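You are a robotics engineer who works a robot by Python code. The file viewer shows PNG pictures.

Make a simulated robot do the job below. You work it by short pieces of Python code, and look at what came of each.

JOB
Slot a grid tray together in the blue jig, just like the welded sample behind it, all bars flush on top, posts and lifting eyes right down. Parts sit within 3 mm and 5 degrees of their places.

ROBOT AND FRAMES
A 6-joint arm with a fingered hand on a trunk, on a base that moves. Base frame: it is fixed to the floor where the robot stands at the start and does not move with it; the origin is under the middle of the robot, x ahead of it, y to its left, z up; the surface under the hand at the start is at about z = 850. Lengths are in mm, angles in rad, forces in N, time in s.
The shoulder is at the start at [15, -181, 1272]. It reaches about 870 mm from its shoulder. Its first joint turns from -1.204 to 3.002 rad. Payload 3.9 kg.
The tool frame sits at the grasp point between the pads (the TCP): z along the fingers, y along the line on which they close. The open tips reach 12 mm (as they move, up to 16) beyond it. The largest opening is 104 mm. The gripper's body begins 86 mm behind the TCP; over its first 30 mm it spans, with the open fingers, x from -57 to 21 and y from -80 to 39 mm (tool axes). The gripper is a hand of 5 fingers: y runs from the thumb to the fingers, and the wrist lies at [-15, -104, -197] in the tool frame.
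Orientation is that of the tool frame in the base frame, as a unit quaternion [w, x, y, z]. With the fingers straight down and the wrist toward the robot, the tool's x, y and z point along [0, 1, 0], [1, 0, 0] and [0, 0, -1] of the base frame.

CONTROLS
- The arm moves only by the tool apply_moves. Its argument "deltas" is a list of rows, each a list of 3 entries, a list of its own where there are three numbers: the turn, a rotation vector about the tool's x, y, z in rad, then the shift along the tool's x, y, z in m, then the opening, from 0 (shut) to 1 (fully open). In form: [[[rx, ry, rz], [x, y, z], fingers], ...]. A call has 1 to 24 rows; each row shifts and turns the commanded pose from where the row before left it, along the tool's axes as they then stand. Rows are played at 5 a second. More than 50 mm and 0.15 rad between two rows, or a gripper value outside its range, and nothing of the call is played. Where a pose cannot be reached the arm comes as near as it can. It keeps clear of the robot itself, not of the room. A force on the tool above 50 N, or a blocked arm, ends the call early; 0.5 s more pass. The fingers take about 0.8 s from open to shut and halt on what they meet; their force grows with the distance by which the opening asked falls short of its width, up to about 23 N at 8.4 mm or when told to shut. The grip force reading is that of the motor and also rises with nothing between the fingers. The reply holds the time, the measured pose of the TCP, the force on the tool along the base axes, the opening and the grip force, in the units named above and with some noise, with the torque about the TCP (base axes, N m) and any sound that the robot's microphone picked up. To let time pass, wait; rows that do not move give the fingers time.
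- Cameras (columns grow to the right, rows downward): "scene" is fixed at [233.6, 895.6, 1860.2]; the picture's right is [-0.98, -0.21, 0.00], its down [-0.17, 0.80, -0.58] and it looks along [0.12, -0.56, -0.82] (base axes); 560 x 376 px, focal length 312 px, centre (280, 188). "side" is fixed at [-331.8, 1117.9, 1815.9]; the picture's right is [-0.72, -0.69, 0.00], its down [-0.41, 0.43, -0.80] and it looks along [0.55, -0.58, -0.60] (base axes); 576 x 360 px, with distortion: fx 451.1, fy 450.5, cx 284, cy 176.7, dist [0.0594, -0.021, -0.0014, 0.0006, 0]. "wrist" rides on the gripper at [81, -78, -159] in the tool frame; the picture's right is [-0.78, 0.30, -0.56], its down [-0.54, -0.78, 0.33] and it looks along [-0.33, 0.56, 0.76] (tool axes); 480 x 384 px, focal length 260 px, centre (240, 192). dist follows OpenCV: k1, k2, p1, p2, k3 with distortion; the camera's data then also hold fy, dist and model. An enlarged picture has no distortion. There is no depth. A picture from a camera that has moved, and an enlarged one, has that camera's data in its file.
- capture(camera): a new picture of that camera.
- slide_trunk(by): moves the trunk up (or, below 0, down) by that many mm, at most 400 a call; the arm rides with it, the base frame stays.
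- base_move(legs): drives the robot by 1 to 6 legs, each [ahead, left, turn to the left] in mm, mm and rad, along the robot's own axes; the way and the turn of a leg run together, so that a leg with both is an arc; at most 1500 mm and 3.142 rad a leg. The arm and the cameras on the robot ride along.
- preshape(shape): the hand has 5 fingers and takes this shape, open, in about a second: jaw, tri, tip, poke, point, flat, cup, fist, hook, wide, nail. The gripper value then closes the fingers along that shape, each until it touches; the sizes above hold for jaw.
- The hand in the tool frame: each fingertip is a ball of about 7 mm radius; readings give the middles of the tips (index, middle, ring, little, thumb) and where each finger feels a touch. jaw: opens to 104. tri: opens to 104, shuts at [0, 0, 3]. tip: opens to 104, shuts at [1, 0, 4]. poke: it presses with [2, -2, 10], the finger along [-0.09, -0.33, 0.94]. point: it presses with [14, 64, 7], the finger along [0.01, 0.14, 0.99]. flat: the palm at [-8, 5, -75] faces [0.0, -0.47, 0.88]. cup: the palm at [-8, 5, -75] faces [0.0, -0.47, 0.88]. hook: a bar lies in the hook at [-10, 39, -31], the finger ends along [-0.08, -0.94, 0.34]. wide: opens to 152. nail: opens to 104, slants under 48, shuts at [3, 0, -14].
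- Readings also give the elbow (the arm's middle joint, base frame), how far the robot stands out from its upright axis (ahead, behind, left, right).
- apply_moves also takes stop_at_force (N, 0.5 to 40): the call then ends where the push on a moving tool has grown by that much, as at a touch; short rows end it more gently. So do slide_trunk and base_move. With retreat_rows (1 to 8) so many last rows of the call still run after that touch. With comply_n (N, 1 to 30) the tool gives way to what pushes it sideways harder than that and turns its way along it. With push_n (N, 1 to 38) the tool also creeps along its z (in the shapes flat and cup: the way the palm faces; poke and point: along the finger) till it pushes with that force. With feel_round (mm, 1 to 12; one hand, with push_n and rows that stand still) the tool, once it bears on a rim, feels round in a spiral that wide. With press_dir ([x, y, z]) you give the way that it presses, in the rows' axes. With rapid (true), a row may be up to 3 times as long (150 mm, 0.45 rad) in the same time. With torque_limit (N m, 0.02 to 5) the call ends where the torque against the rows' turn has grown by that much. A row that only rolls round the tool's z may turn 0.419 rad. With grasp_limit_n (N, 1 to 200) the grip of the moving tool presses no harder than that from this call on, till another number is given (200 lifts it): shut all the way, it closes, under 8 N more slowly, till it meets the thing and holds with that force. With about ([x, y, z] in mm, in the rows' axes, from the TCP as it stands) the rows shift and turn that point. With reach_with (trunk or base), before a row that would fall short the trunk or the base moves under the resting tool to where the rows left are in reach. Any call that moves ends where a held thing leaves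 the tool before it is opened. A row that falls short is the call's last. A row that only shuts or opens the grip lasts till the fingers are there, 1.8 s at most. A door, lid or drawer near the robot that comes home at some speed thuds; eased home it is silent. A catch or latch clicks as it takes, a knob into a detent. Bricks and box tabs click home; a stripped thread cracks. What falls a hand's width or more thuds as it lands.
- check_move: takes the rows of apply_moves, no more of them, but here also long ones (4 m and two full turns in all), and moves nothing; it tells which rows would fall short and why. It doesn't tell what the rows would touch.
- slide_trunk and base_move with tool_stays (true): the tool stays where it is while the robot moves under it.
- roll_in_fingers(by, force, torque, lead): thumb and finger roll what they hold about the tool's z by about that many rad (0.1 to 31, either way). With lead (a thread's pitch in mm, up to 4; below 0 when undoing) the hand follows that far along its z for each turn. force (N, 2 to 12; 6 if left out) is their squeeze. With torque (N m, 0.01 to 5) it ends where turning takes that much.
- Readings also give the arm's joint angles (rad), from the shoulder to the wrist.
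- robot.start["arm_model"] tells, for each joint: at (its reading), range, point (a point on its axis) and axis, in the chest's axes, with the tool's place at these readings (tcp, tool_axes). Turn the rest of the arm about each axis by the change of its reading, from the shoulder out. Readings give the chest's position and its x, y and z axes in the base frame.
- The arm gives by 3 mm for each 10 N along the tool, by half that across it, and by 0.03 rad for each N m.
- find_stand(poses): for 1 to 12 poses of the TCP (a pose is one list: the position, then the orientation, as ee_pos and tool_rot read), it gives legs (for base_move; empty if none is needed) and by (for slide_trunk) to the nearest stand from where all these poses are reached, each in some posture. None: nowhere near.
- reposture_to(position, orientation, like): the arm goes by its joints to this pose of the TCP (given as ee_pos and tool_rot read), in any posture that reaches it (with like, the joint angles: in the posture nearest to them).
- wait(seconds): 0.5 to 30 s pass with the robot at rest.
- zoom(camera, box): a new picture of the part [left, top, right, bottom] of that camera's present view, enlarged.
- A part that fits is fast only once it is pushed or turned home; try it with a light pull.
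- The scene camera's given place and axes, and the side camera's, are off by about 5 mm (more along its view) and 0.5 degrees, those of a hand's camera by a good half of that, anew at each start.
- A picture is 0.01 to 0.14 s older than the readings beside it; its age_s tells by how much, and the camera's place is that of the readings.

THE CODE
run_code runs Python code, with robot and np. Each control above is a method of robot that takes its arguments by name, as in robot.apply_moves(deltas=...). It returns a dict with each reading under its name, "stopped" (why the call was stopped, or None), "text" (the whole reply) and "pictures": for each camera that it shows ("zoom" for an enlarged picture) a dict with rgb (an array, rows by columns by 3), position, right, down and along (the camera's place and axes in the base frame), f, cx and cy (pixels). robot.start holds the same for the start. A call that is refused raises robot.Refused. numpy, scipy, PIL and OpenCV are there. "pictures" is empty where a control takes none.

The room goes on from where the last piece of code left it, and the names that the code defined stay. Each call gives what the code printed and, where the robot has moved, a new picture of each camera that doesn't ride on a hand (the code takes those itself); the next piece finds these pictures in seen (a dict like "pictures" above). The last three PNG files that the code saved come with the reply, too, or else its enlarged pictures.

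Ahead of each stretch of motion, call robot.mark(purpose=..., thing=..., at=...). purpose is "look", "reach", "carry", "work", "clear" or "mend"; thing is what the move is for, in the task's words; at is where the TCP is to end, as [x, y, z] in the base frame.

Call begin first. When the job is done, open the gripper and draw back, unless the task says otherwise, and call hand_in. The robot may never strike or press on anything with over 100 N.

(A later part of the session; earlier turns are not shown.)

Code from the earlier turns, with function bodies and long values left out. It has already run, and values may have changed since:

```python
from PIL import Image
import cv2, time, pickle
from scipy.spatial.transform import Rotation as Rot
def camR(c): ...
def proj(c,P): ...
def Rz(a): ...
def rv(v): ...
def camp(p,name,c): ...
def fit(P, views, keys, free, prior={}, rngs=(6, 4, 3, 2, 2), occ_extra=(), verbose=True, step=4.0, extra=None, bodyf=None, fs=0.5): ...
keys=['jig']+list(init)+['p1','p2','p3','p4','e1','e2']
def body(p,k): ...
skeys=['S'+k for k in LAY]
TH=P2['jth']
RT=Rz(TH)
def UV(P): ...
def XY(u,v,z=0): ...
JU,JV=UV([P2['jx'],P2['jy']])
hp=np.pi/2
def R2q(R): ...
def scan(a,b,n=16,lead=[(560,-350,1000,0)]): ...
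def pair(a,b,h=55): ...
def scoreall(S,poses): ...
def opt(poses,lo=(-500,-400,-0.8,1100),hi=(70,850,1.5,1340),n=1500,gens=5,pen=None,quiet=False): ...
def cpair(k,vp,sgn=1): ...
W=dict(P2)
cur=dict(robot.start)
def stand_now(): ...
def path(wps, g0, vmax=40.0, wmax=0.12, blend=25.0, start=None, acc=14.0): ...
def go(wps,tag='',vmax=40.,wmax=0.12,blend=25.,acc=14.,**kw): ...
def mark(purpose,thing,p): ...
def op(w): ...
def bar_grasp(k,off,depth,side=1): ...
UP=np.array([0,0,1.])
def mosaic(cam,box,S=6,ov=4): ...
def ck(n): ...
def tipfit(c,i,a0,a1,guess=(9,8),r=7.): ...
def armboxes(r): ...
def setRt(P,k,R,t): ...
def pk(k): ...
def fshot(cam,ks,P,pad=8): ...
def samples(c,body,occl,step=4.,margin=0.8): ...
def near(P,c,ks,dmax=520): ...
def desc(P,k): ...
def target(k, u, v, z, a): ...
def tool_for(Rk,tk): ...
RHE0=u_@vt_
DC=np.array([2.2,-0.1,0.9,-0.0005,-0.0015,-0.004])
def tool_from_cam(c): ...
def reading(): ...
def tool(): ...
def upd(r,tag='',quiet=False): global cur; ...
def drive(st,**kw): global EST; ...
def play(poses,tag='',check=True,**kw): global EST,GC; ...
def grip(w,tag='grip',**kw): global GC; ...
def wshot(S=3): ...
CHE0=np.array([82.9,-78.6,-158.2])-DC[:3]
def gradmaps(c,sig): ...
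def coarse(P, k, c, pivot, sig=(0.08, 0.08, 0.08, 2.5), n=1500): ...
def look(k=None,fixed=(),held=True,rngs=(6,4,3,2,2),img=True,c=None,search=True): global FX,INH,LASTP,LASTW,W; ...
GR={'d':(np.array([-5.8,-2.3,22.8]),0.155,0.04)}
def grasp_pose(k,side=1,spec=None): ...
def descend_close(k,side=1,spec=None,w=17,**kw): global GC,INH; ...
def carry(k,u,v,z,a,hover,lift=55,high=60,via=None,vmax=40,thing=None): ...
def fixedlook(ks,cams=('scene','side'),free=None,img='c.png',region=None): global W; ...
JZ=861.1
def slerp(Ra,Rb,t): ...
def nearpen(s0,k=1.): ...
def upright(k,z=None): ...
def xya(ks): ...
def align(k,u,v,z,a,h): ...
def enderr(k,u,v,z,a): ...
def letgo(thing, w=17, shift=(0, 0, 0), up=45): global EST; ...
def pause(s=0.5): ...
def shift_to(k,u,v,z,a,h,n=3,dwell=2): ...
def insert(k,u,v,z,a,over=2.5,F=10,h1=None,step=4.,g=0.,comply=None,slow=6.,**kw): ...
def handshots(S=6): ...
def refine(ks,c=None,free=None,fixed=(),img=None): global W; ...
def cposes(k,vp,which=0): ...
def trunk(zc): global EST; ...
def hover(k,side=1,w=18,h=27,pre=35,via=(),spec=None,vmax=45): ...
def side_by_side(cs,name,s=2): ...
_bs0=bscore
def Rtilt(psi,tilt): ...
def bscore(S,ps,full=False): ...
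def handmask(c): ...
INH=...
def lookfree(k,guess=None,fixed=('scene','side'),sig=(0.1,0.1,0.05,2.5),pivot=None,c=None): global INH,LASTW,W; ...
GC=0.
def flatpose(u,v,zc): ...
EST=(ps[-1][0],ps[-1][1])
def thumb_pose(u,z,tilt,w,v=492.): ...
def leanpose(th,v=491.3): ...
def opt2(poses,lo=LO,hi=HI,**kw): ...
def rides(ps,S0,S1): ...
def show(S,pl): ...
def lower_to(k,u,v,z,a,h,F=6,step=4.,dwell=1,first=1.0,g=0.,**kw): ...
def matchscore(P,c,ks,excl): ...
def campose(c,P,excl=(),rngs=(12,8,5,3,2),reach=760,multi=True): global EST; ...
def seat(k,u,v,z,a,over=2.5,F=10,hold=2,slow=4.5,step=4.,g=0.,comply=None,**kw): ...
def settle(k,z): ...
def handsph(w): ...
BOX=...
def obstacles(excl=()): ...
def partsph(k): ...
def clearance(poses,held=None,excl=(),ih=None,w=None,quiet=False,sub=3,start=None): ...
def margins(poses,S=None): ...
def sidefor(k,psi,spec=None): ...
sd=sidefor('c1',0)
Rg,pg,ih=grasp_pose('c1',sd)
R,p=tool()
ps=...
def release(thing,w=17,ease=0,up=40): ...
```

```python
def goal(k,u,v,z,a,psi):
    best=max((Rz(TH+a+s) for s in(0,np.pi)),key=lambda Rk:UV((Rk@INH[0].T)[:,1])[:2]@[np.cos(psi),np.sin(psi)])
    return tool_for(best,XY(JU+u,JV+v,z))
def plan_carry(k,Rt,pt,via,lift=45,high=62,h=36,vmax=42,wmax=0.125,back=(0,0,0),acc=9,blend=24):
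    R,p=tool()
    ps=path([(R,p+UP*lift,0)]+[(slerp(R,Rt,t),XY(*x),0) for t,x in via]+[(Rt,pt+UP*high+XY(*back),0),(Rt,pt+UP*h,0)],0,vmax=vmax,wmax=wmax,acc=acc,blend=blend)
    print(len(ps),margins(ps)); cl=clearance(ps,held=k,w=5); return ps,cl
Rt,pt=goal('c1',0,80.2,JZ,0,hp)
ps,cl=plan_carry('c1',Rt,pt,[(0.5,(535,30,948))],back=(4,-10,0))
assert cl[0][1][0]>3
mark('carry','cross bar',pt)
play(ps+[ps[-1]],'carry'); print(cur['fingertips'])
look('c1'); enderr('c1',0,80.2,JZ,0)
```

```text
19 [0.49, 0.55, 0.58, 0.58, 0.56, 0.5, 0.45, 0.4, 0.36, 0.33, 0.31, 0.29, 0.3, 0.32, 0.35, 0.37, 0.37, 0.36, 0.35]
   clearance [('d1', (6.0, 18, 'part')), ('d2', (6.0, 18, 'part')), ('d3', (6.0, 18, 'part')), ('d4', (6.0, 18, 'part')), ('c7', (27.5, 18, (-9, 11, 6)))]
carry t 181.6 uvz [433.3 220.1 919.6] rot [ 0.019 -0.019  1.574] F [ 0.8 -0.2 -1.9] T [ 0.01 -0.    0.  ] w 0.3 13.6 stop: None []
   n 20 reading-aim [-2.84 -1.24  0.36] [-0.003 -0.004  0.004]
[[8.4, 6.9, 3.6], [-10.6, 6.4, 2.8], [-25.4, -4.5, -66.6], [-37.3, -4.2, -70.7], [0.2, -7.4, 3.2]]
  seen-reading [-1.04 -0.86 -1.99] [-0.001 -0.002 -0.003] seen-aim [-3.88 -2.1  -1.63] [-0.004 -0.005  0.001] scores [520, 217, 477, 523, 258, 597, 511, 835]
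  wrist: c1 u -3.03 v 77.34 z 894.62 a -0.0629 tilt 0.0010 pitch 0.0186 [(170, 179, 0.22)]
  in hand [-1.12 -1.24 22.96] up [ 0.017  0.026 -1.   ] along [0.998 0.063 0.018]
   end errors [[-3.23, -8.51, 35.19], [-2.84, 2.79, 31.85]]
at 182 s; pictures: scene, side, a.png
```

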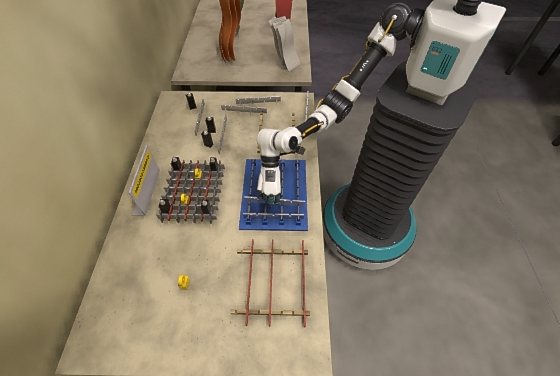

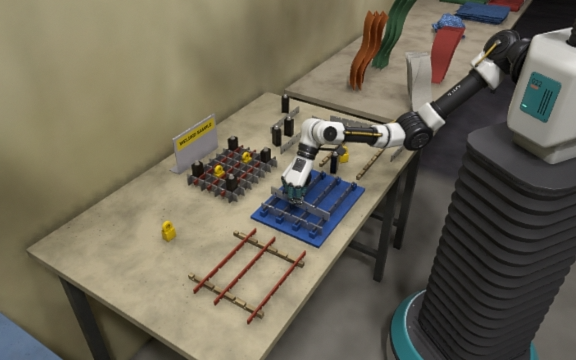

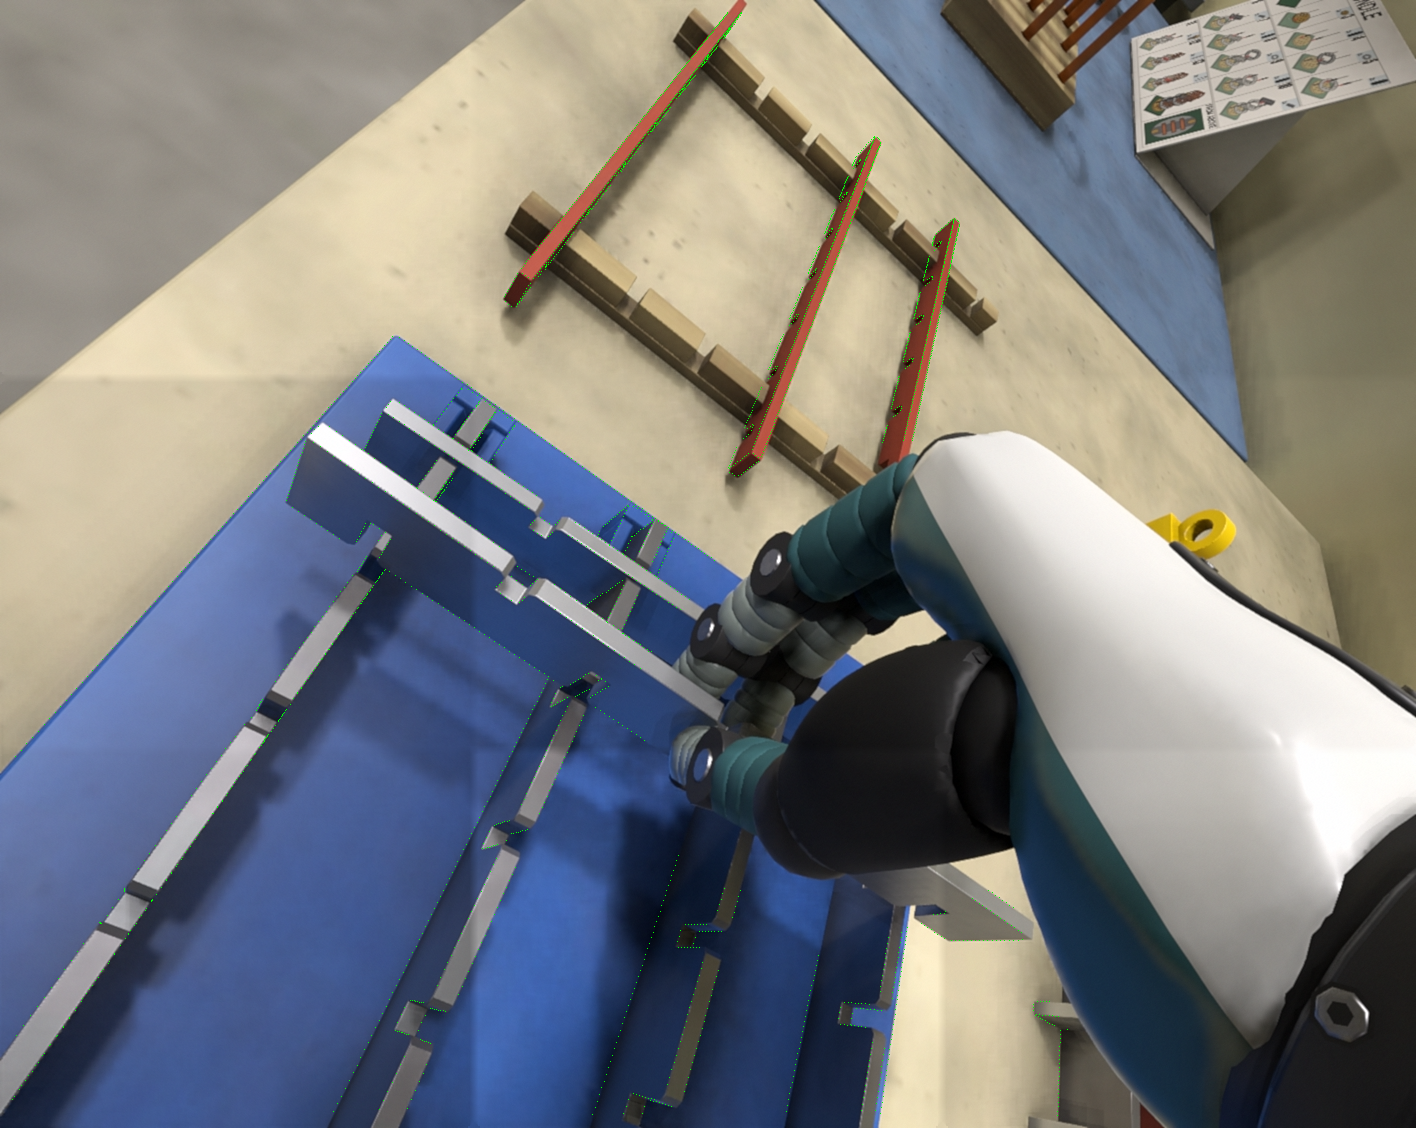

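```python
def campose(c,P,excl=(),rngs=(12,8,5,3,2),reach=760,multi=True):
    global EST
    R=c['tool'][0]; P=dict(P); d=np.r_[R@(DC[:3]*0.5),R@DC[3:]]
    for k,x in zip(ck('w'),d): P[k]=x
    ks=near(P,c,[k for k in keys if k not in excl])
    ks+=skeys if np.linalg.norm(body(P,'Sc4')[3]-c['position'])<reach else []
    key=(id(c),tuple(excl))
    pr={k:(x,2. if i<3 else 0.006) for i,(k,x) in enumerate(zip(ck('w'),d))}
    def run(Q,rg):
        Q,sd,st=fit(Q,[(lambda p:camp(p,'w',c),ks,list(excl))],ks,ck('w'),pr,rngs=rg); return (matchscore(Q,c,ks,excl),Q,st)
    if 'best' in c:
        Q=dict(P); Q.update(c['best']); res=[run(Q,(3,2,2))]
    else:
        res=[run(P,rngs)]
        Re,pe=tool(); Q=dict(P); Rc_=rv(DC[3:])@RHE0
        dd=np.r_[pe+Re@(CHE0+DC[:3])-c['position'],Rot.from_matrix((Re@Rc_)@camR(c)).as_rotvec()]
        for k,x in zip(ck('w'),dd): Q[k]=x
        res.append(run(Q,(8,5,3,2)))
        for it in range(3):
            s0,b,_=max(res,key=lambda x:x[0])
            for s in(XY(0,2.2,0),XY(0,-2.2,0),XY(2.2,0,0),XY(-2.2,0,0),UP*2.2,-UP*2.2):
                Q=dict(b)
                for k,x in zip(ck('w'),s): Q[k]+=x
                res.append(run(Q,(6,4,2,2)))
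            if max(x[0] for x in res)<1.03*s0: break
    _,P,st=max(res,key=lambda x:x[0]); globals()['LASTST']=st; c['best']={k:P[k] for k in ck('w')}
    Rt,pt=tool_from_cam(camp(P,'w',c)); Re,pe=tool(); Rr,pr_=c['tool']
    if len(res)>1: print('  seen-reading',UV(pt-pr_).round(2),(Rot.from_matrix(Rt@Rr.T).as_rotvec()@RT).round(4),'seen-aim',UV(pt-pe).round(2),(Rot.from_matrix(Rt@Re.T).as_rotvec()@RT).round(4),'scores',sorted([int(x[0]) for x in res])[::-1][:6])
    EST=(Rt,pt)
    return P,ks
look('c1',fixed=('scene','side'),img=False); enderr('c1',0,80.2,JZ,0)
shift_to('c1',0,80.2,JZ,0,32.,n=3,dwell=2)
look('c1',fixed=('scene','side')); enderr('c1',0,80.2,JZ,0)
```

```text
seen-reading [-1.04 -0.85 -1.99] [-0.001 -0.002 -0.003] seen-aim [-0.    0.01 -0.  ] [-0. -0.  0.] scores [837, 836, 836, 835, 834, 609]
  wrist: c1 u -3.03 v 77.35 z 894.62 a -0.0629 tilt 0.0012 pitch 0.0187 [(172, 179, 0.21)]
  all:   c1 u -3.04 v 77.15 z 895.00 a -0.0616 tilt 0.0024 pitch 0.0166 [(171, 180, 0.28), (210, 211, 0.25), (189, 192, 0.24)]
  in hand [-1.12 -1.44 22.58] up [ 0.015  0.027 -1.   ] along [0.998 0.062 0.016]
   end errors [[-3.23, -8.59, 35.39], [-2.86, 2.48, 32.41]]
align t 182.8 uvz [436.8 223.8 915.8] rot [ 0.039 -0.009  1.643] F [-0.7  0.1 -2.5] T [-0.02 -0.02  0.  ] w 0.5 13.3 stop: None []
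   n 5 reading-aim [1.24 1.61 0.08] [0.004 0.004 0.01 ]
   tips [[8.4, 6.9, 3.6], [-10.6, 6.4, 2.8], [-25.4, -4.5, -66.6], [-37.3, -4.2, -70.7], [-0.8, -7.9, 2.7]]
  seen-reading [-1.33 -1.05 -0.27] [-0.    -0.004 -0.002] seen-aim [-0.08  0.57 -0.2 ] [ 0.004 -0.001  0.008] scores [797, 797, 796, 795, 795, 615]
  wrist: c1 u 0.16 v 80.83 z 892.63 a 0.0319 tilt 0.0000 pitch -0.0034 [(165, 172, 0.22)]
  all:   c1 u 0.23 v 80.68 z 892.86 a 0.0330 tilt 0.0027 pitch -0.0051 [(162, 170, 0.26), (204, 206, 0.3), (209, 210, 0.22)]
  in hand [-1.4  -1.63 22.61] up [ 0.008  0.033 -0.999] along [0.999 0.037 0.01 ]
   end errors [[0.18, 3.45, 31.3], [0.28, -2.49, 32.22]]
at 183 s; pictures: scene, side, a.png, b.png
```

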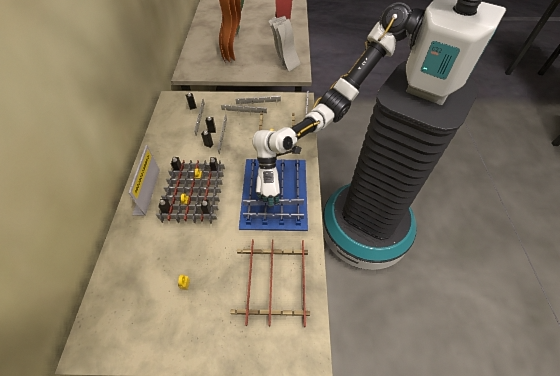

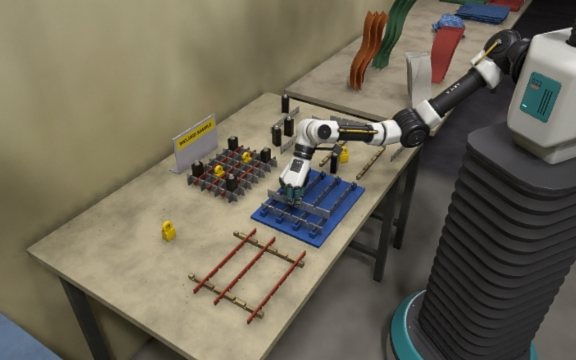

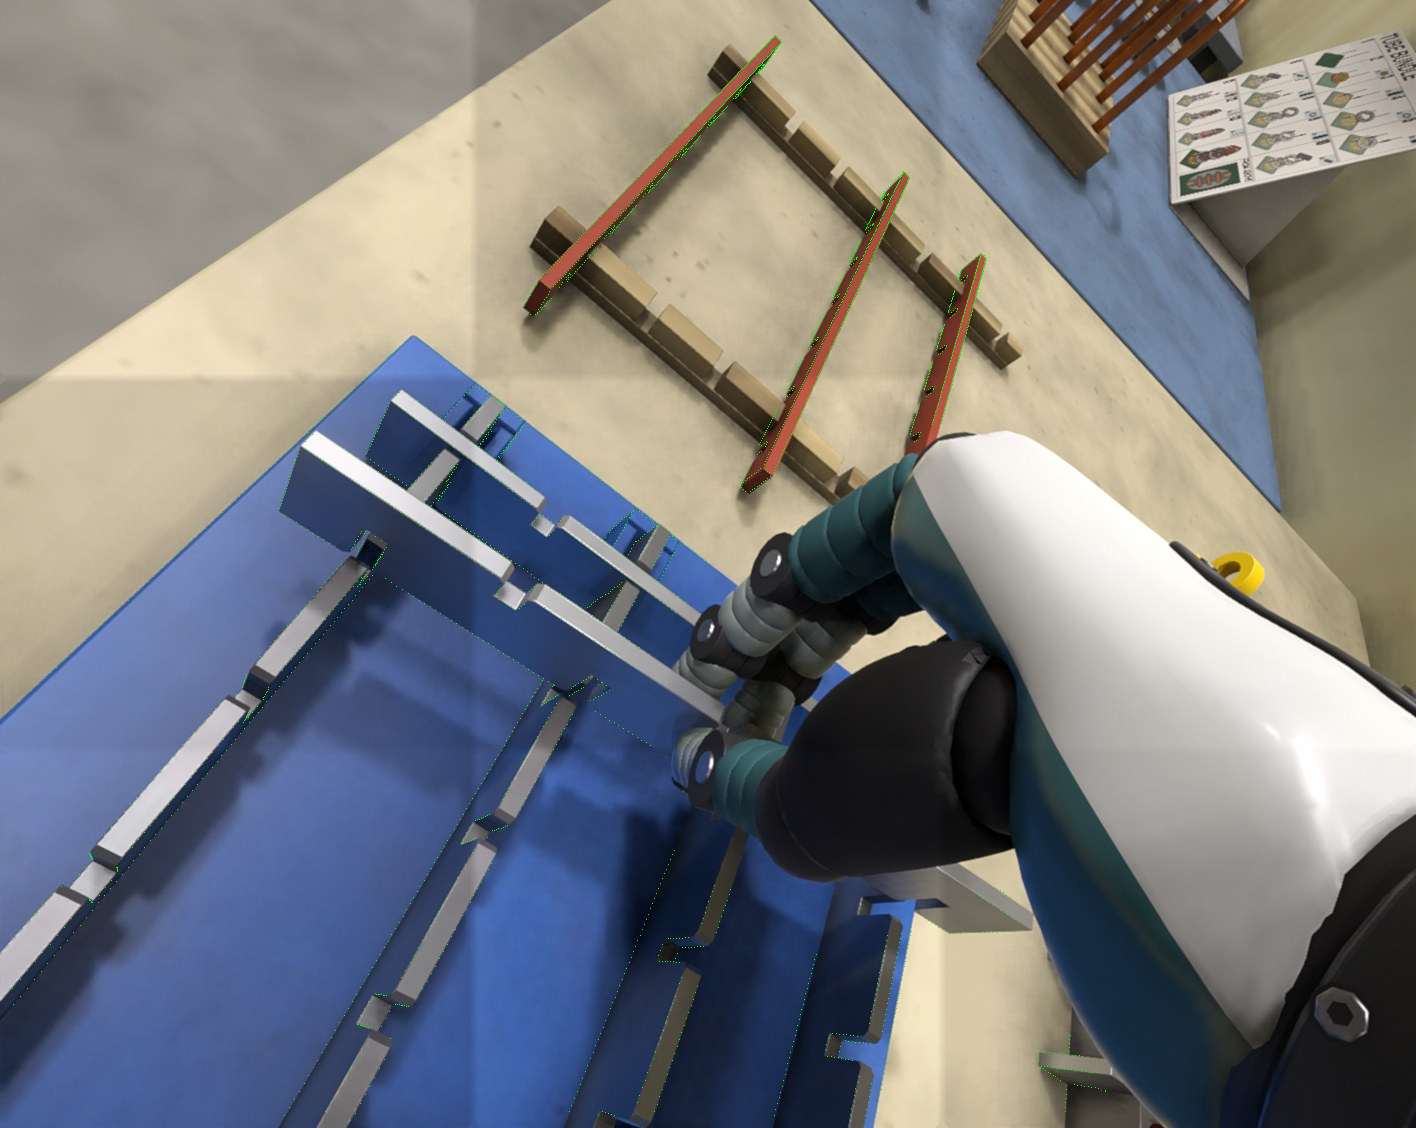

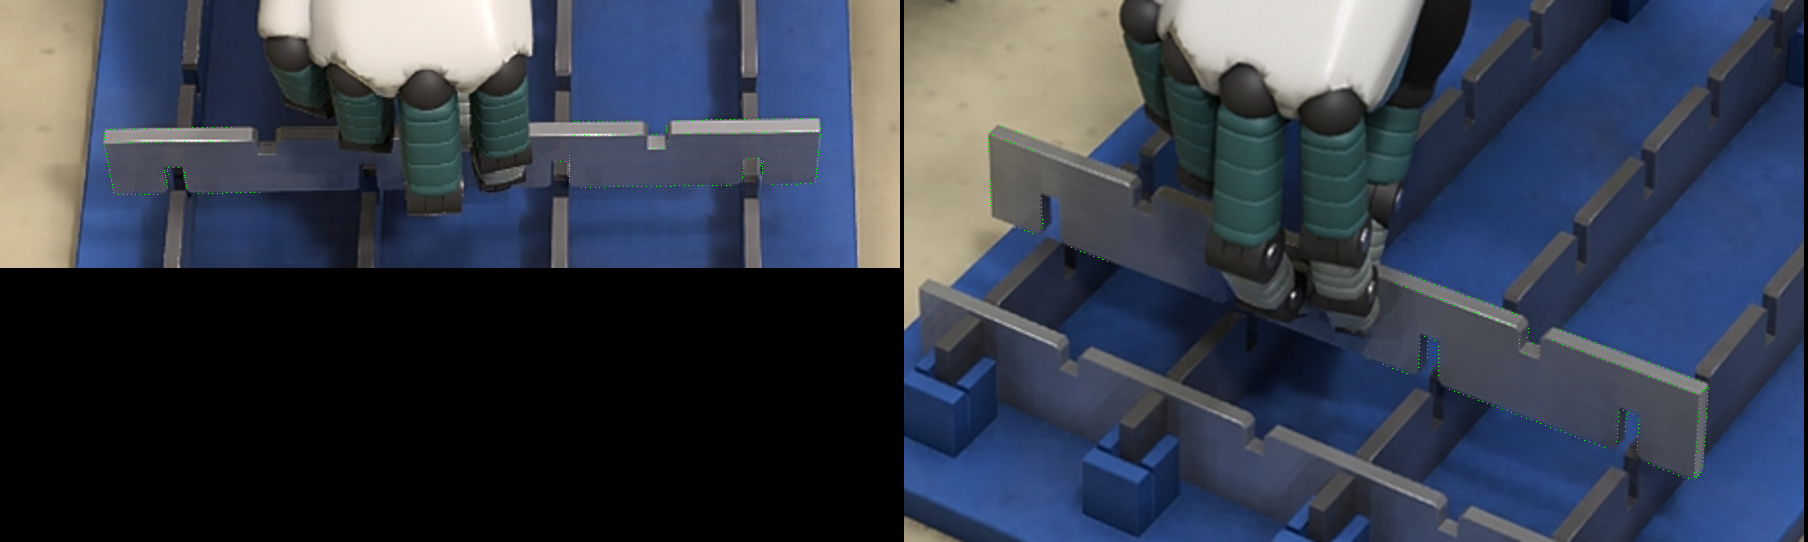

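```python
mark('work','cross bar',tool_for(*target('c1',0,80.2,JZ,0))[1])
lower_to('c1',0,80.2,JZ,0,17.,first=0.5)
look('c1',fixed=('scene','side'),img=False); E=enderr('c1',0,80.2,JZ,0)
if np.abs(E[:,:2]).max()<2.6 and not cur['stopped']:
    seat('c1',0,80.2,JZ,0,over=2.,F=8,hold=2 if np.abs(E[:,:2]).max()>0.9 else 1)
    look('c1',fixed=('scene','side')); enderr('c1',0,80.2,JZ,0)
```

```text
lower t 184.3 uvz [435.9 224.  902.7] rot [ 0.031 -0.02   1.609] F [ 0.6 -1.1 -2.2] T [0.02 0.01 0.03] w 0.5 12.8 stop: None []
   n 7 reading-aim [0.77 1.72 1.94] [ 0.    -0.002  0.001]
   tips [[8.4, 6.9, 3.6], [-10.6, 6.4, 2.8], [-25.4, -4.5, -66.6], [-37.3, -4.2, -70.7], [-0.8, -7.9, 2.7]]
  seen-reading [-0.82 -1.58 -1.61] [-0.004  0.002 -0.003] seen-aim [-0.05  0.14  0.32] [-0.003 -0.001 -0.003] scores [751, 751, 750, 750, 746, 734]
  wrist: c1 u -0.14 v 80.40 z 878.16 a -0.0013 tilt 0.0005 pitch -0.0012 [(159, 165, 0.2)]
  all:   c1 u -0.12 v 80.25 z 878.34 a 0.0003 tilt 0.0030 pitch -0.0046 [(159, 165, 0.27), (206, 208, 0.22), (184, 186, 0.2)]
  in hand [-1.33 -1.65 22.7 ] up [ 0.003  0.032 -1.   ] along [0.999 0.035 0.004]
   end errors [[-0.12, 0.08, 16.83], [-0.12, 0.02, 17.65]]
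seat t 186.3 uvz [436.2 222.6 886.2] rot [ 0.035 -0.021  1.607] F [1.6 1.2 1.9] T [ 0.02  0.04 -0.01] w 1.1 12.8 stop: None []
   n 8 reading-aim [1.05 0.33 4.35] [0.003 0.005 0.001]
   tips [[8.3, 6.0, 4.3], [-9.5, 6.0, 2.4], [-25.4, -4.5, -66.6], [-37.3, -4.2, -70.7], [-0.8, -9.3, 3.0]]
  seen-reading [-0.76  0.17 -2.5 ] [-0.003 -0.003 -0.002] seen-aim [0.29 0.49 1.86] [ 0.     0.002 -0.   ] scores [668, 668, 666, 660, 619, 516]
  wrist: c1 u 0.33 v 80.88 z 861.11 a -0.0022 tilt -0.0125 pitch 0.0016 [(127, 138, 0.26)]
  all:   c1 u 0.41 v 80.53 z 861.66 a -0.0014 tilt -0.0105 pitch 0.0004 [(128, 141, 0.35), (183, 189, 0.15), (166, 166, 0.19)]
  in hand [-1.49 -1.8  21.99] up [ 0.006  0.022 -1.   ] along [0.999 0.036 0.007]
   end errors [[0.41, 0.2, 0.6], [0.41, 0.45, 0.52]]
at 186 s; pictures: scene, side, a.png, b.png
```

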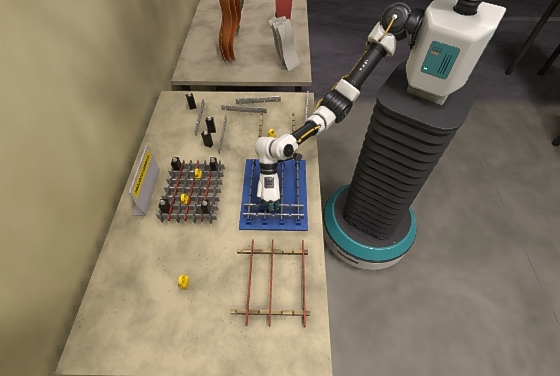

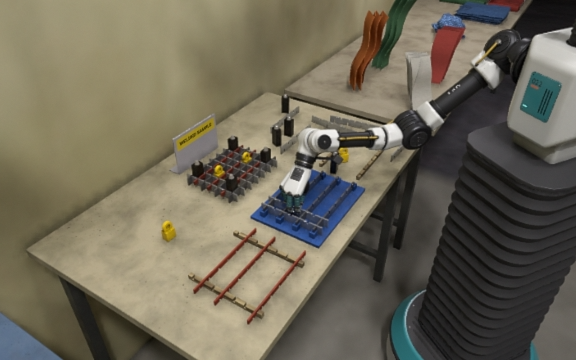

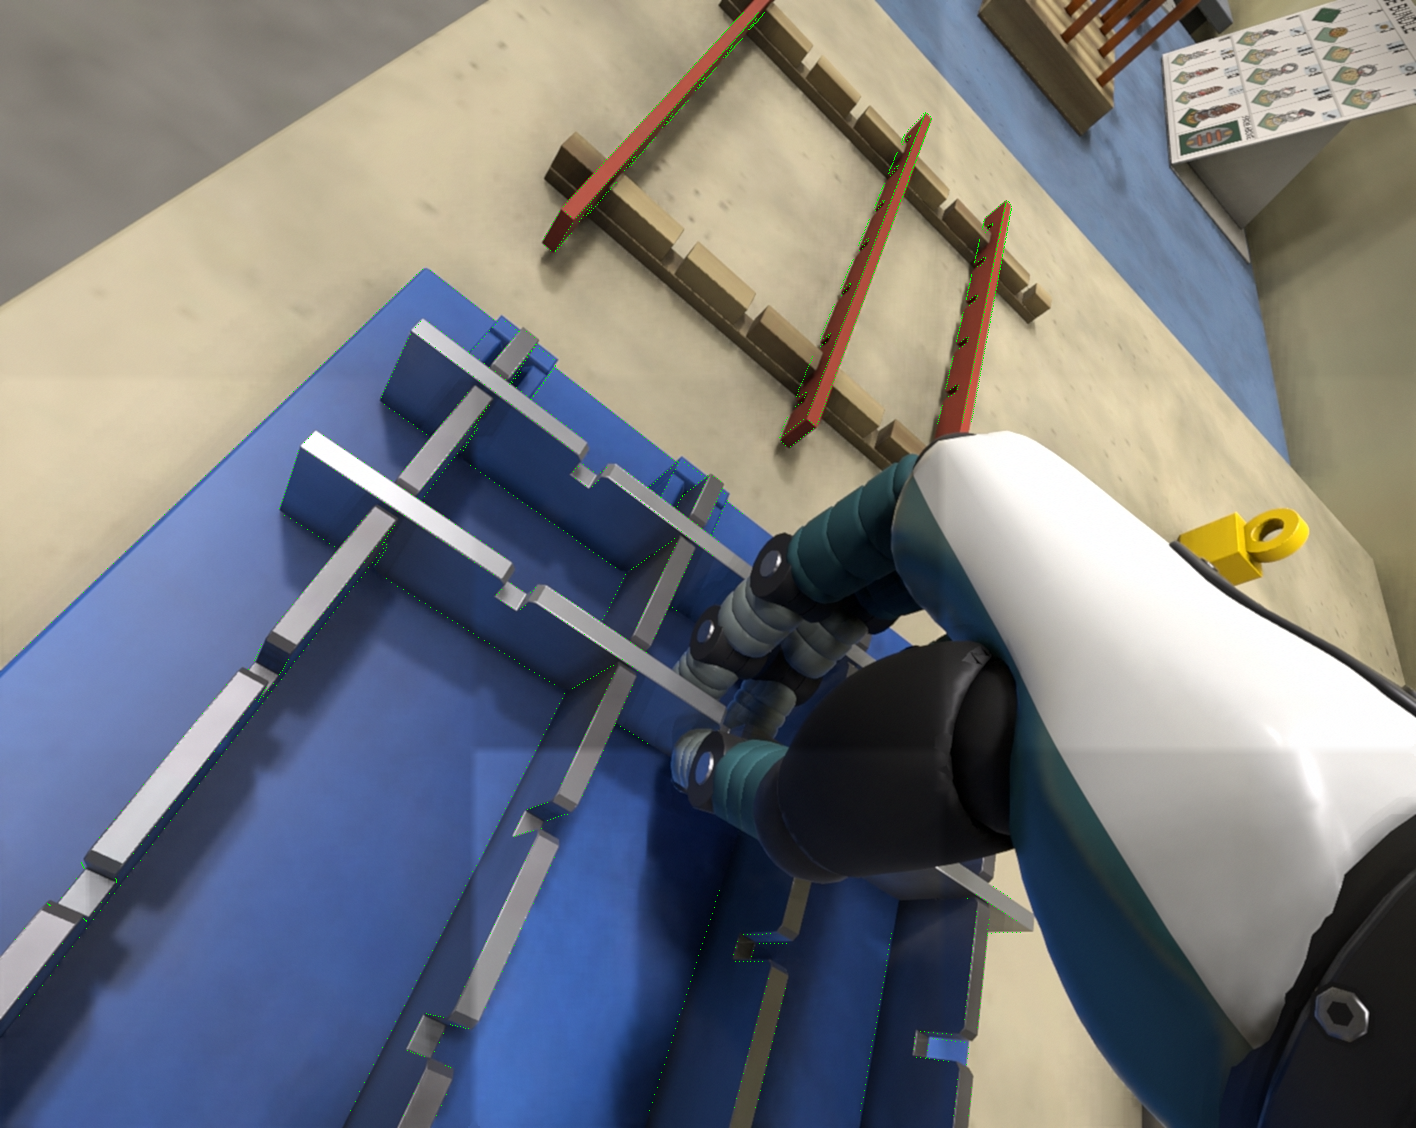

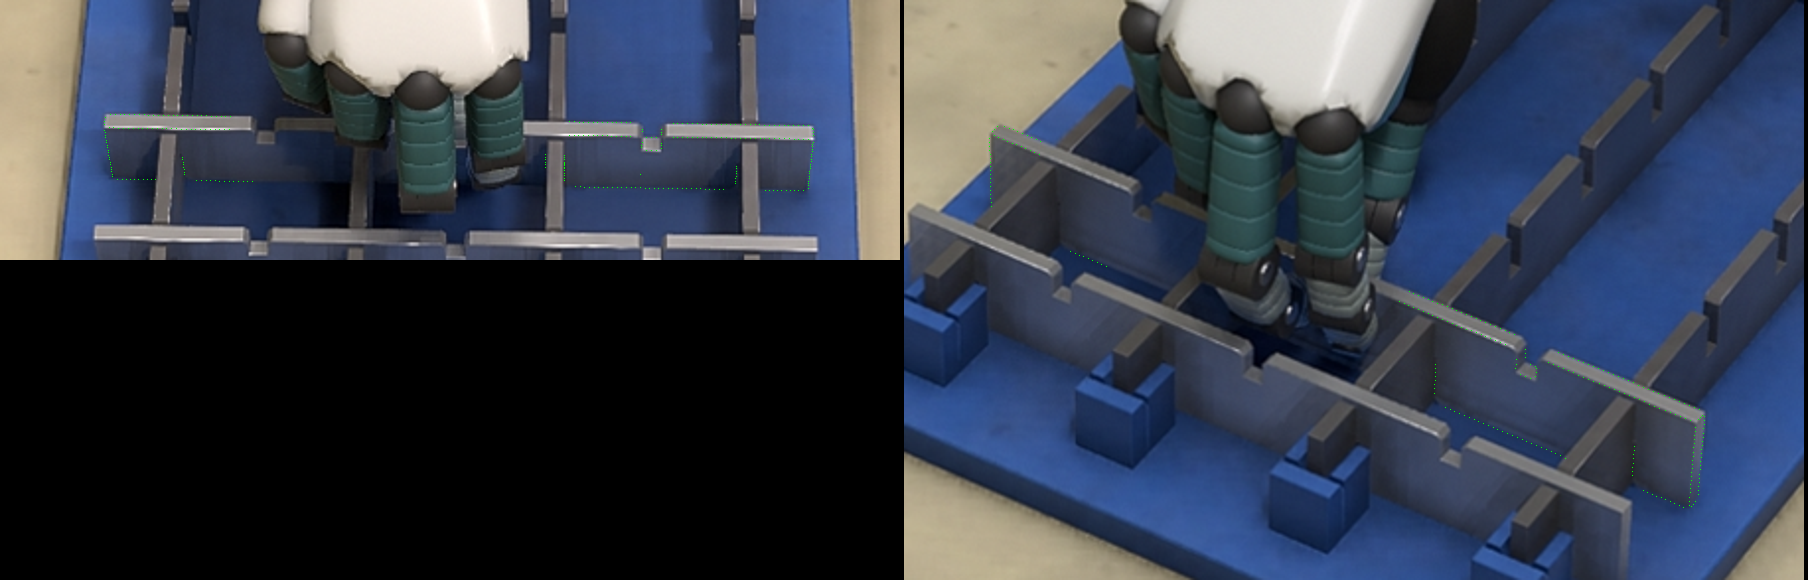

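```python
settle('c1',JZ); settle('c7',JZ)
S1=stand_now()
for off in(0,5,8):
    for tl in(0.03,-0.1,-0.2,-0.3):
        spec=([-off,-0.5+0*tl,21.5],0,tl); sd=sidefor('c2',0,spec)
        Rin=grasp_pose('c2',sd,spec)[2][0]
        spec=(list(np.array([-off,-0.5,3.3])-Rin[:,2]*18),0,tl)
        Rg,pg,ih=grasp_pose('c2',sd,spec)
        o=clearance([(Rg,pg,op(15)),(Rg,pg,op(2))],excl=['c2'],start=(Rg,pg+UP*40,op(15)),quiet=True,sub=5)
        print(off,tl,UV(pg).round(1),margins([(Rg,pg,0),(Rg,pg+UP*50,0)]),o[:2])
```

```text
0 0.03 [ 678.7 -168.6  871.3] [0.5, 0.58] [('p3', (-4.0, 0, (-9, 36, -44))), ('p2', (33.8, 0, (11, 30, -50)))]
0 -0.1 [ 679.1 -168.6  871.2] [0.4, 0.49] [('p3', (-6.9, 1, (-28, 26, -56))), ('p2', (30.6, 0, (12, 29, -60)))]
0 -0.2 [ 679.4 -168.6  871.1] [0.17, 0.38] [('p3', (-12.3, 0, (-28, 26, -56))), ('p2', (27.9, 0, (12, 28, -65)))]
0 -0.3 [ 679.7 -168.6  871. ] [-1.0, 0.14] [('p3', (-17.1, 0, (-28, 26, -56))), ('p2', (25.1, 0, (12, 28, -70)))]
5 0.03 [ 678.8 -163.6  871.3] [0.49, 0.57] [('p3', (-0.8, 1, (-28, 28, -46))), ('p2', (29.2, 0, (11, 30, -50)))]
5 -0.1 [ 679.2 -163.6  871.2] [0.4, 0.49] [('p3', (-7.3, 1, (-28, 26, -56))), ('p2', (26.0, 0, (12, 29, -60)))]
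5 -0.2 [ 679.5 -163.6  871.1] [0.16, 0.37] [('p3', (-12.7, 0, (-28, 26, -56))), ('p2', (23.4, 0, (12, 28, -65)))]
5 -0.3 [ 679.8 -163.6  871. ] [-1.0, 0.13] [('p3', (-17.5, 0, (-28, 26, -56))), ('p2', (20.6, 0, (12, 28, -70)))]
8 0.03 [ 678.9 -160.6  871.3] [0.49, 0.57] [('p3', (-1.0, 1, (-28, 28, -46))), ('p2', (26.5, 0, (11, 30, -50)))]
8 -0.1 [ 679.3 -160.6  871.2] [0.4, 0.5] [('p3', (-7.6, 0, (-28, 26, -56))), ('p2', (23.3, 0, (12, 29, -60)))]
8 -0.2 [ 679.6 -160.6  871.1] [0.15, 0.37] [('p3', (-12.9, 1, (-28, 26, -56))), ('p2', (20.6, 0, (12, 28, -65)))]
8 -0.3 [ 679.9 -160.6  871. ] [-1.0, 0.12] [('p3', (-15.9, 1, (-28, 26, -56))), ('p2', (17.9, 0, (12, 28, -70)))]
at 186 s; pictures: none, as the robot has not moved
```

```python
def cspec(off,tl,hgt=18.,yaw=0):
    z=np.array([0,tl,-1.]); z/=np.linalg.norm(z); return (list(np.array([-off,-0.5,3.3])-z*hgt),yaw,tl)
for off in(0,4,7):
    for tl in(0.15,0.25,0.35):
        spec=cspec(off,tl); sd=sidefor('c2',0,spec)
        Rg,pg,ih=grasp_pose('c2',sd,spec)
        o=clearance([(Rg,pg,op(15)),(Rg,pg,op(2))],excl=['c2'],start=(Rg,pg-Rg[:,2]*40,op(15)),quiet=True,sub=5)
        print(off,tl,UV(pg).round(1),margins([(Rg,pg,0),(Rg,pg+UP*50,0)]),o[:2])
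```

```text
0 0.15 [ 678.3 -168.6  871.3] [0.44, 0.54] [('p3', (-3.4, 0, (-9, 39, -34))), ('p2', (35.9, 0, (11, 32, -35)))]
0 0.25 [ 678.  -168.6  871.3] [0.4, 0.51] [('p3', (-1.4, 0, (-9, 39, -34))), ('p2', (37.6, 0, (11, 32, -35)))]
0 0.35 [ 677.7 -168.6  871.3] [0.37, 0.48] [('p3', (2.0, 0, (-9, 39, -34))), ('p2', (39.3, 0, (11, 32, -35)))]
4 0.15 [ 678.4 -164.6  871.3] [0.44, 0.53] [('p3', (0.5, 0, (-9, 39, -34))), ('p2', (32.3, 0, (11, 32, -35)))]
4 0.25 [ 678.  -164.6  871.3] [0.4, 0.5] [('p3', (1.9, 0, (-9, 39, -34))), ('p2', (34.0, 0, (11, 32, -35)))]
4 0.35 [ 677.7 -164.6  871.3] [0.37, 0.47] [('p3', (4.5, 0, (-9, 39, -34))), ('p2', (35.7, 0, (11, 32, -35)))]
7 0.15 [ 678.4 -161.6  871.3] [0.43, 0.53] [('p3', (3.5, 0, (-9, 39, -34))), ('p2', (29.5, 0, (11, 32, -35)))]
7 0.25 [ 678.1 -161.6  871.3] [0.39, 0.5] [('p3', (4.6, 0, (-9, 39, -34))), ('p2', (31.2, 0, (11, 32, -35)))]
7 0.35 [ 677.8 -161.6  871.3] [0.36, 0.46] [('p3', (6.8, 0, (-9, 39, -34))), ('p2', (32.9, 0, (11, 32, -35)))]
at 186 s; pictures: none, as the robot has not moved
```

```python
spec2=cspec(6,0.3); sd=sidefor('c2',0,spec2); Rg,pg,ih=grasp_pose('c2',sd,spec2)
clearance([(Rg,pg,op(16)),(Rg,pg,op(2))],excl=['c2'],start=(Rg,pg+UP*40,op(16)),sub=8)
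R,p=tool()
ps=path([(R,p+UP*40,op(14)),(slerp(R,Rg,0.55),XY(550,10,950),op(18)),(Rg,pg+UP*70+XY(-18,8,0),op(18)),(Rg,pg+UP*36+XY(-4,0,0),op(17))],op(14),vmax=45,wmax=0.14,acc=10,blend=22)
print(len(ps),margins(ps)); cl=clearance(ps,excl=['c1'],start=(R,p,op(14)))
assert all(x[1][0]>3 for x in cl if x[0] not in('c7',))
release('cross bar',14,ease=1)
mark('reach','cross bar',pg)
play(ps+[ps[-1]],'hover'); print(cur['fingertips'])
look(None); refine(['c2','p2','p3'],img='a.png'); fixedlook(['c1'],img=None,free=xya(['c1'])+['c1.z'])
def handover(w,name='b.png',circles=True):
    R,p=tool(); S=handsph(w); ims=[]
    for c in handshots():
        cc=camp(W,c['cam'],c); im=cv2.resize(c['rgb'],None,fx=2.5,fy=2.5,interpolation=cv2.INTER_CUBIC); X=S[:,:3]@R.T+p; uv=proj(cc,X)*2.5; d=(X-cc['position'])@cc['along']
        if circles:
            for (x,y),r,s in list(zip(uv,S[:,3]*cc['f']/d*2.5,S))[::2]:
                if s[2]>-70: cv2.circle(im,(int(x),int(y)),int(r),(255,255,0),1)
        ims.append(im)
    H=max(i.shape[0] for i in ims); Image.fromarray(np.concatenate([np.pad(i,((0,H-i.shape[0]),(0,4),(0,0))) for i in ims],1)).save(name)
handover(17)
```

```text
clearance [('p3', (4.6, 0, (-9, 39, -34))), ('p2', (32.9, 0, (11, 33, -35))), ('e2', (66.5, 1, (-15, -104, -197))), ('p1', (83.0, 0, (81, -78, -159))), ('c3', (87.4, 0, (-9, 31, -18)))]
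18 [0.36, 0.36, 0.36, 0.34, 0.29, 0.26, 0.26, 0.28, 0.32, 0.37, 0.42, 0.46, 0.5, 0.52, 0.52, 0.49, 0.46, 0.45]
   clearance [('c7', (3.4, 0, (-10, 28, -13))), ('d3', (8.6, 0, (9, 20, -8))), ('p3', (10.2, 17, (-10, 29, -13))), ('d2', (12.1, 0, (-9, 21, -4))), ('c2', (16.5, 17, (0, -17, 6)))]
open t 187.8 uvz [436.  221.6 883.8] rot [ 0.033 -0.019  1.607] F [ 1.4 -1.9  1.3] T [0.02 0.02 0.  ] w 13.6 0.0 stop: None []
   n 2 reading-aim [ 0.57 -1.15  0.1 ] [0.001 0.003 0.002]
   tips [[8.3, 13.8, 4.4], [-8.7, 13.0, 2.8], [-25.2, -6.4, -57.2], [-37.3, -6.8, -64.8], [0.3, -15.3, 3.1]] touch [None, [-8.0, 38.5, -8.4], None, None, None]
hover t 192.1 uvz [ 675.9 -163.8  906. ] rot [-0.003 -0.286 -0.023] F [-0.1  0.   0.4] T [ 0.01 -0.01 -0.01] w 16.4 0.1 stop: None []
   n 19 reading-aim [ 1.96 -1.27 -1.3 ] [ 0.     0.005 -0.   ]
[[8.1, 15.6, 4.4], [-8.2, 15.7, 4.2], [-25.4, -6.7, -55.0], [-36.3, -7.7, -62.1], [0.4, -17.5, 2.9]]
  seen-reading [-1.01 -0.06 -0.69] [ 0.    -0.001 -0.002] seen-aim [ 0.95 -1.34 -2.  ] [ 0.001  0.004 -0.003] scores [408, 408, 407, 407, 406, 294]
   c2 u 241.88 v -309.83 z 850.00 a 1.5473 tilt 0.0000 pitch 0.0000 [(165, 176, 0.38)]
   p2 u 296.34 v -249.02 z 850.00 a -0.4380 tilt 0.0000 pitch 0.0000 [(113, 120, 0.08)]
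   p3 u 294.63 v -336.60 z 850.00 a 0.0604 tilt 0.0000 pitch 0.0000 [(26, 26, 0.18)]
   c1 u 0.35 v 80.60 z 861.73 a -0.0011 tilt 0.0000 pitch 0.0000 [(308, 325, 0.17), (296, 298, 0.2)]
at 192 s; pictures: scene, side, a.png, b.png
```

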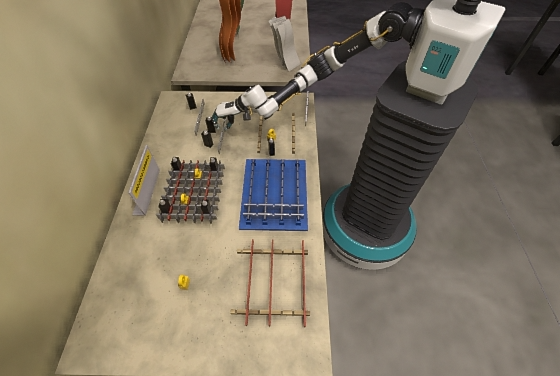

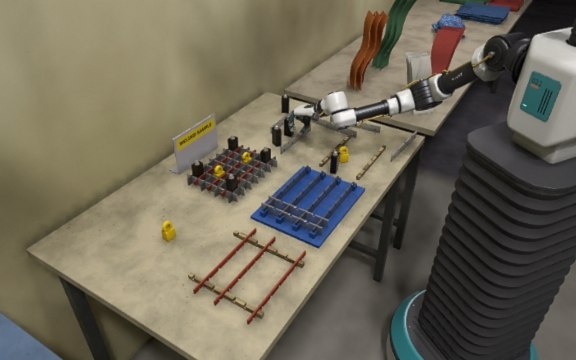

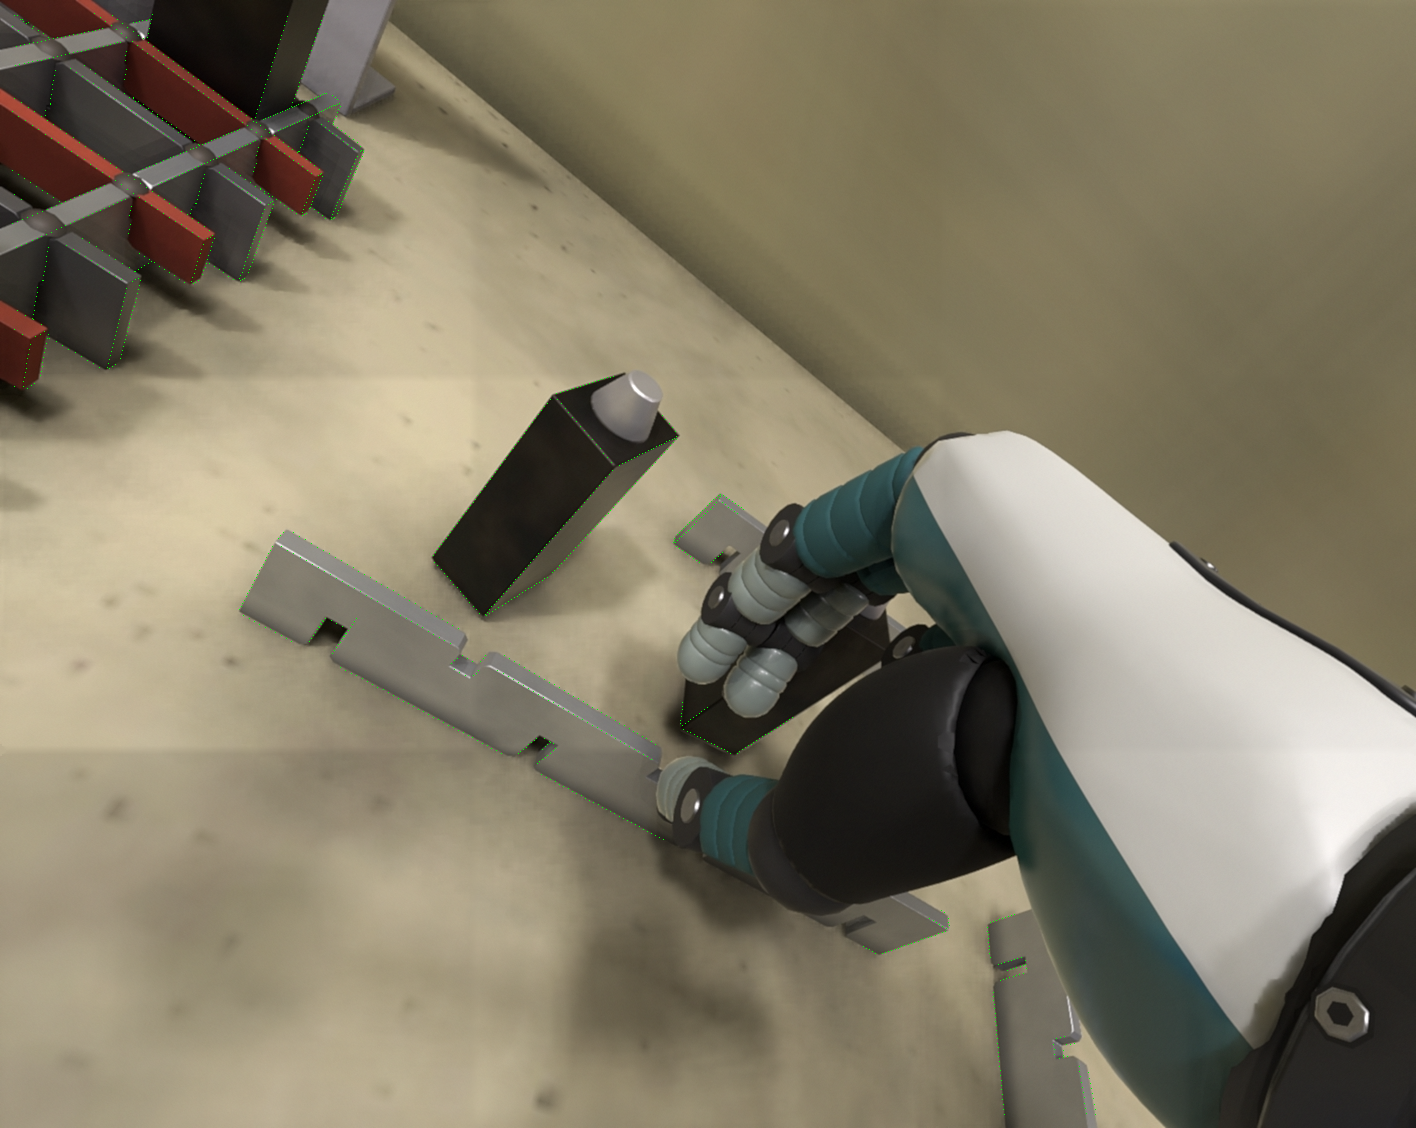

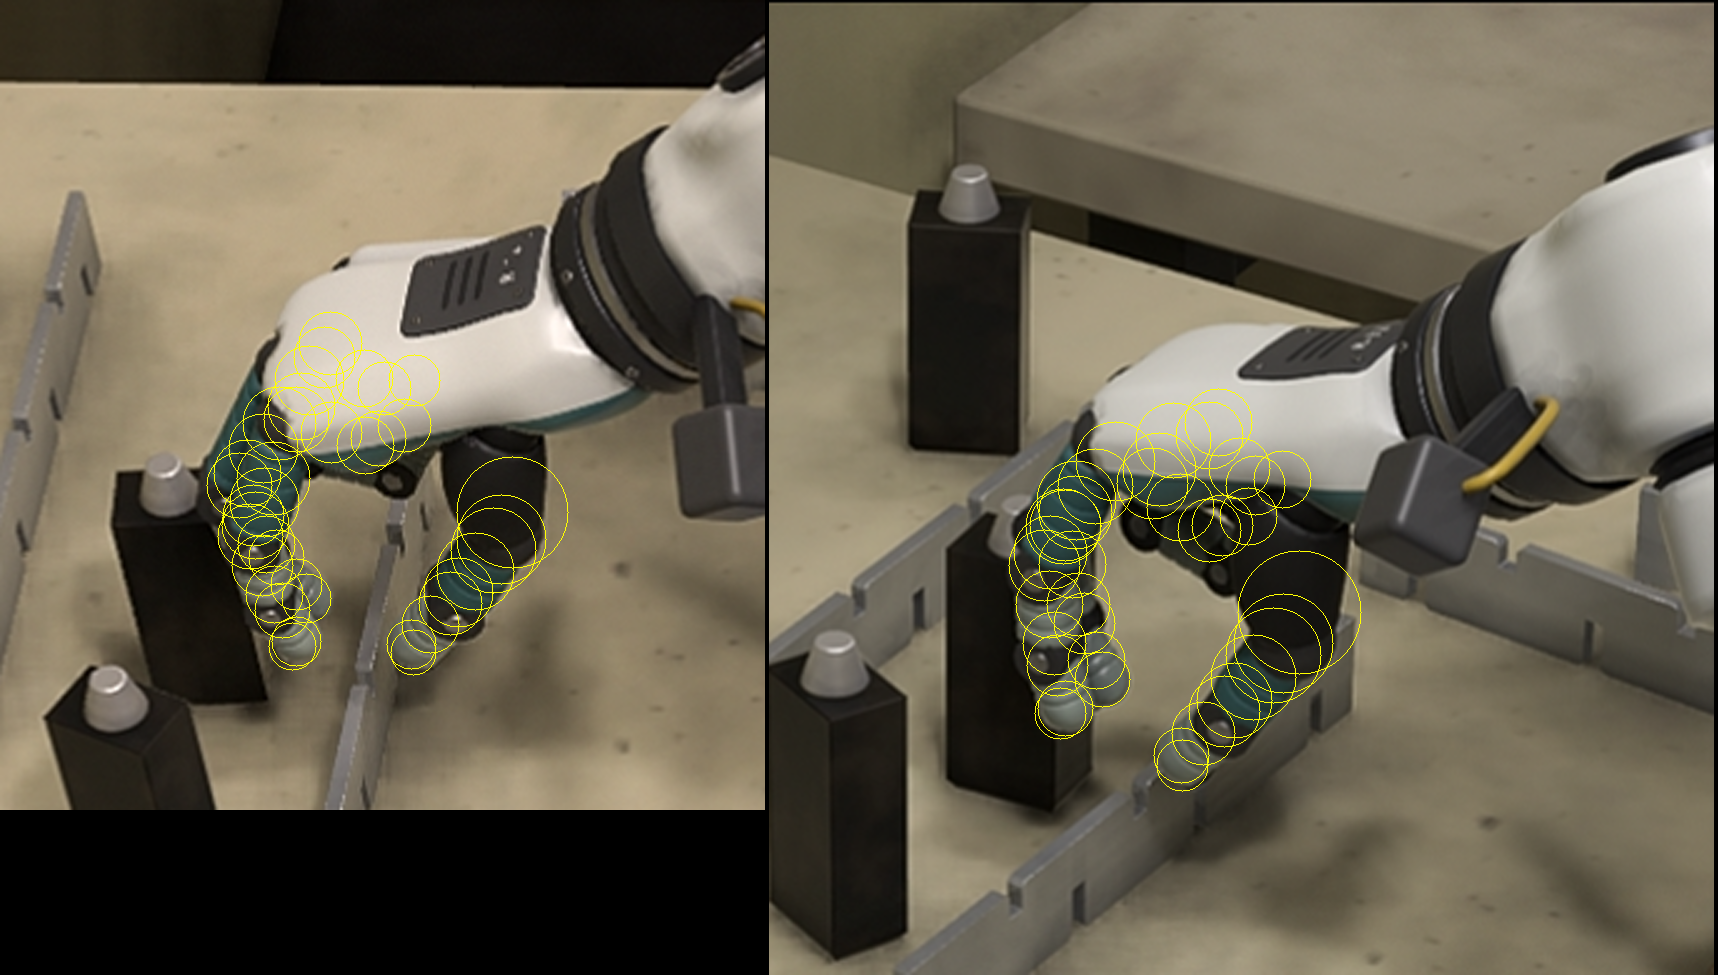

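```python
spec2=cspec(7,0.3); Rg,pg,ih=grasp_pose('c2',sd,spec2); R,p=tool()
ps=path([(Rg,pg+UP*24+XY(-1,0,0),op(16)),(Rg,pg,op(16))],GC,vmax=10,acc=5,blend=4)
clearance(ps,excl=['c2'])
play(ps+[(Rg,pg,op(16)),(Rg,pg,0.)],'grasp',grasp_limit_n=13); INH=ih
print(cur['fingertips'],cur.get('touch'))
look('c2',fixed=('scene',)); refine(['p2','p3']); print(desc(W,'p3'))
```

```text
clearance [('p3', (6.2, 5, (-9, 39, -34))), ('p2', (32.1, 5, (11, 33, -35))), ('e2', (66.2, 5, (-15, -104, -197))), ('p1', (83.0, 5, (-15, -104, -197))), ('c3', (87.4, 5, (-9, 31, -18)))]
grasp t 195.3 uvz [ 678.7 -159.6  871.6] rot [-0.001 -0.295 -0.022] F [-0.9 -0.2  0.1] T [-0.02 -0.01 -0.02] w 1.8 12.9 stop: None []
   n 8 reading-aim [0.67 2.05 0.3 ] [ 0.002 -0.004  0.002]
[[8.6, 6.8, 3.7], [-9.2, 6.7, 2.5], [-25.6, -6.8, -63.3], [-36.2, -7.4, -67.3], [0.0, -7.7, 2.4]] [[8.3, 1.8, 2.9], [-8.6, 1.8, 3.0], None, None, [0.3, -3.0, 3.2]]
  seen-reading [-0.4  -1.24 -0.6 ] [-0.001  0.    -0.004] seen-aim [ 0.26  0.82 -0.3 ] [ 0.001 -0.003 -0.002] scores [243, 243, 243, 132, 122, 111]
  wrist: c2 u 244.57 v -309.89 z 850.23 a 1.5124 tilt -0.1689 pitch 0.0007 [(170, 177, 0.14)]
  all:   c2 u 244.53 v -309.89 z 850.29 a 1.5129 tilt -0.1701 pitch -0.0000 [(167, 174, 0.15), (120, 145, 0.23)]
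  in hand [-7.83 -3.24 20.65] up [ 0.007  0.124 -0.992] along [1.    0.031 0.011]
   p2 u 296.51 v -249.07 z 850.00 a -0.4380 tilt 0.0000 pitch 0.0000 [(112, 120, 0.08)]
   p3 u 294.63 v -336.60 z 850.00 a 0.0604 tilt 0.0000 pitch 0.0000 [None]
p3 u 294.63 v -336.60 z 850.00 a 0.0604 tilt 0.0000 pitch 0.0000
at 195 s; pictures: scene, side, a.png, b.png
```

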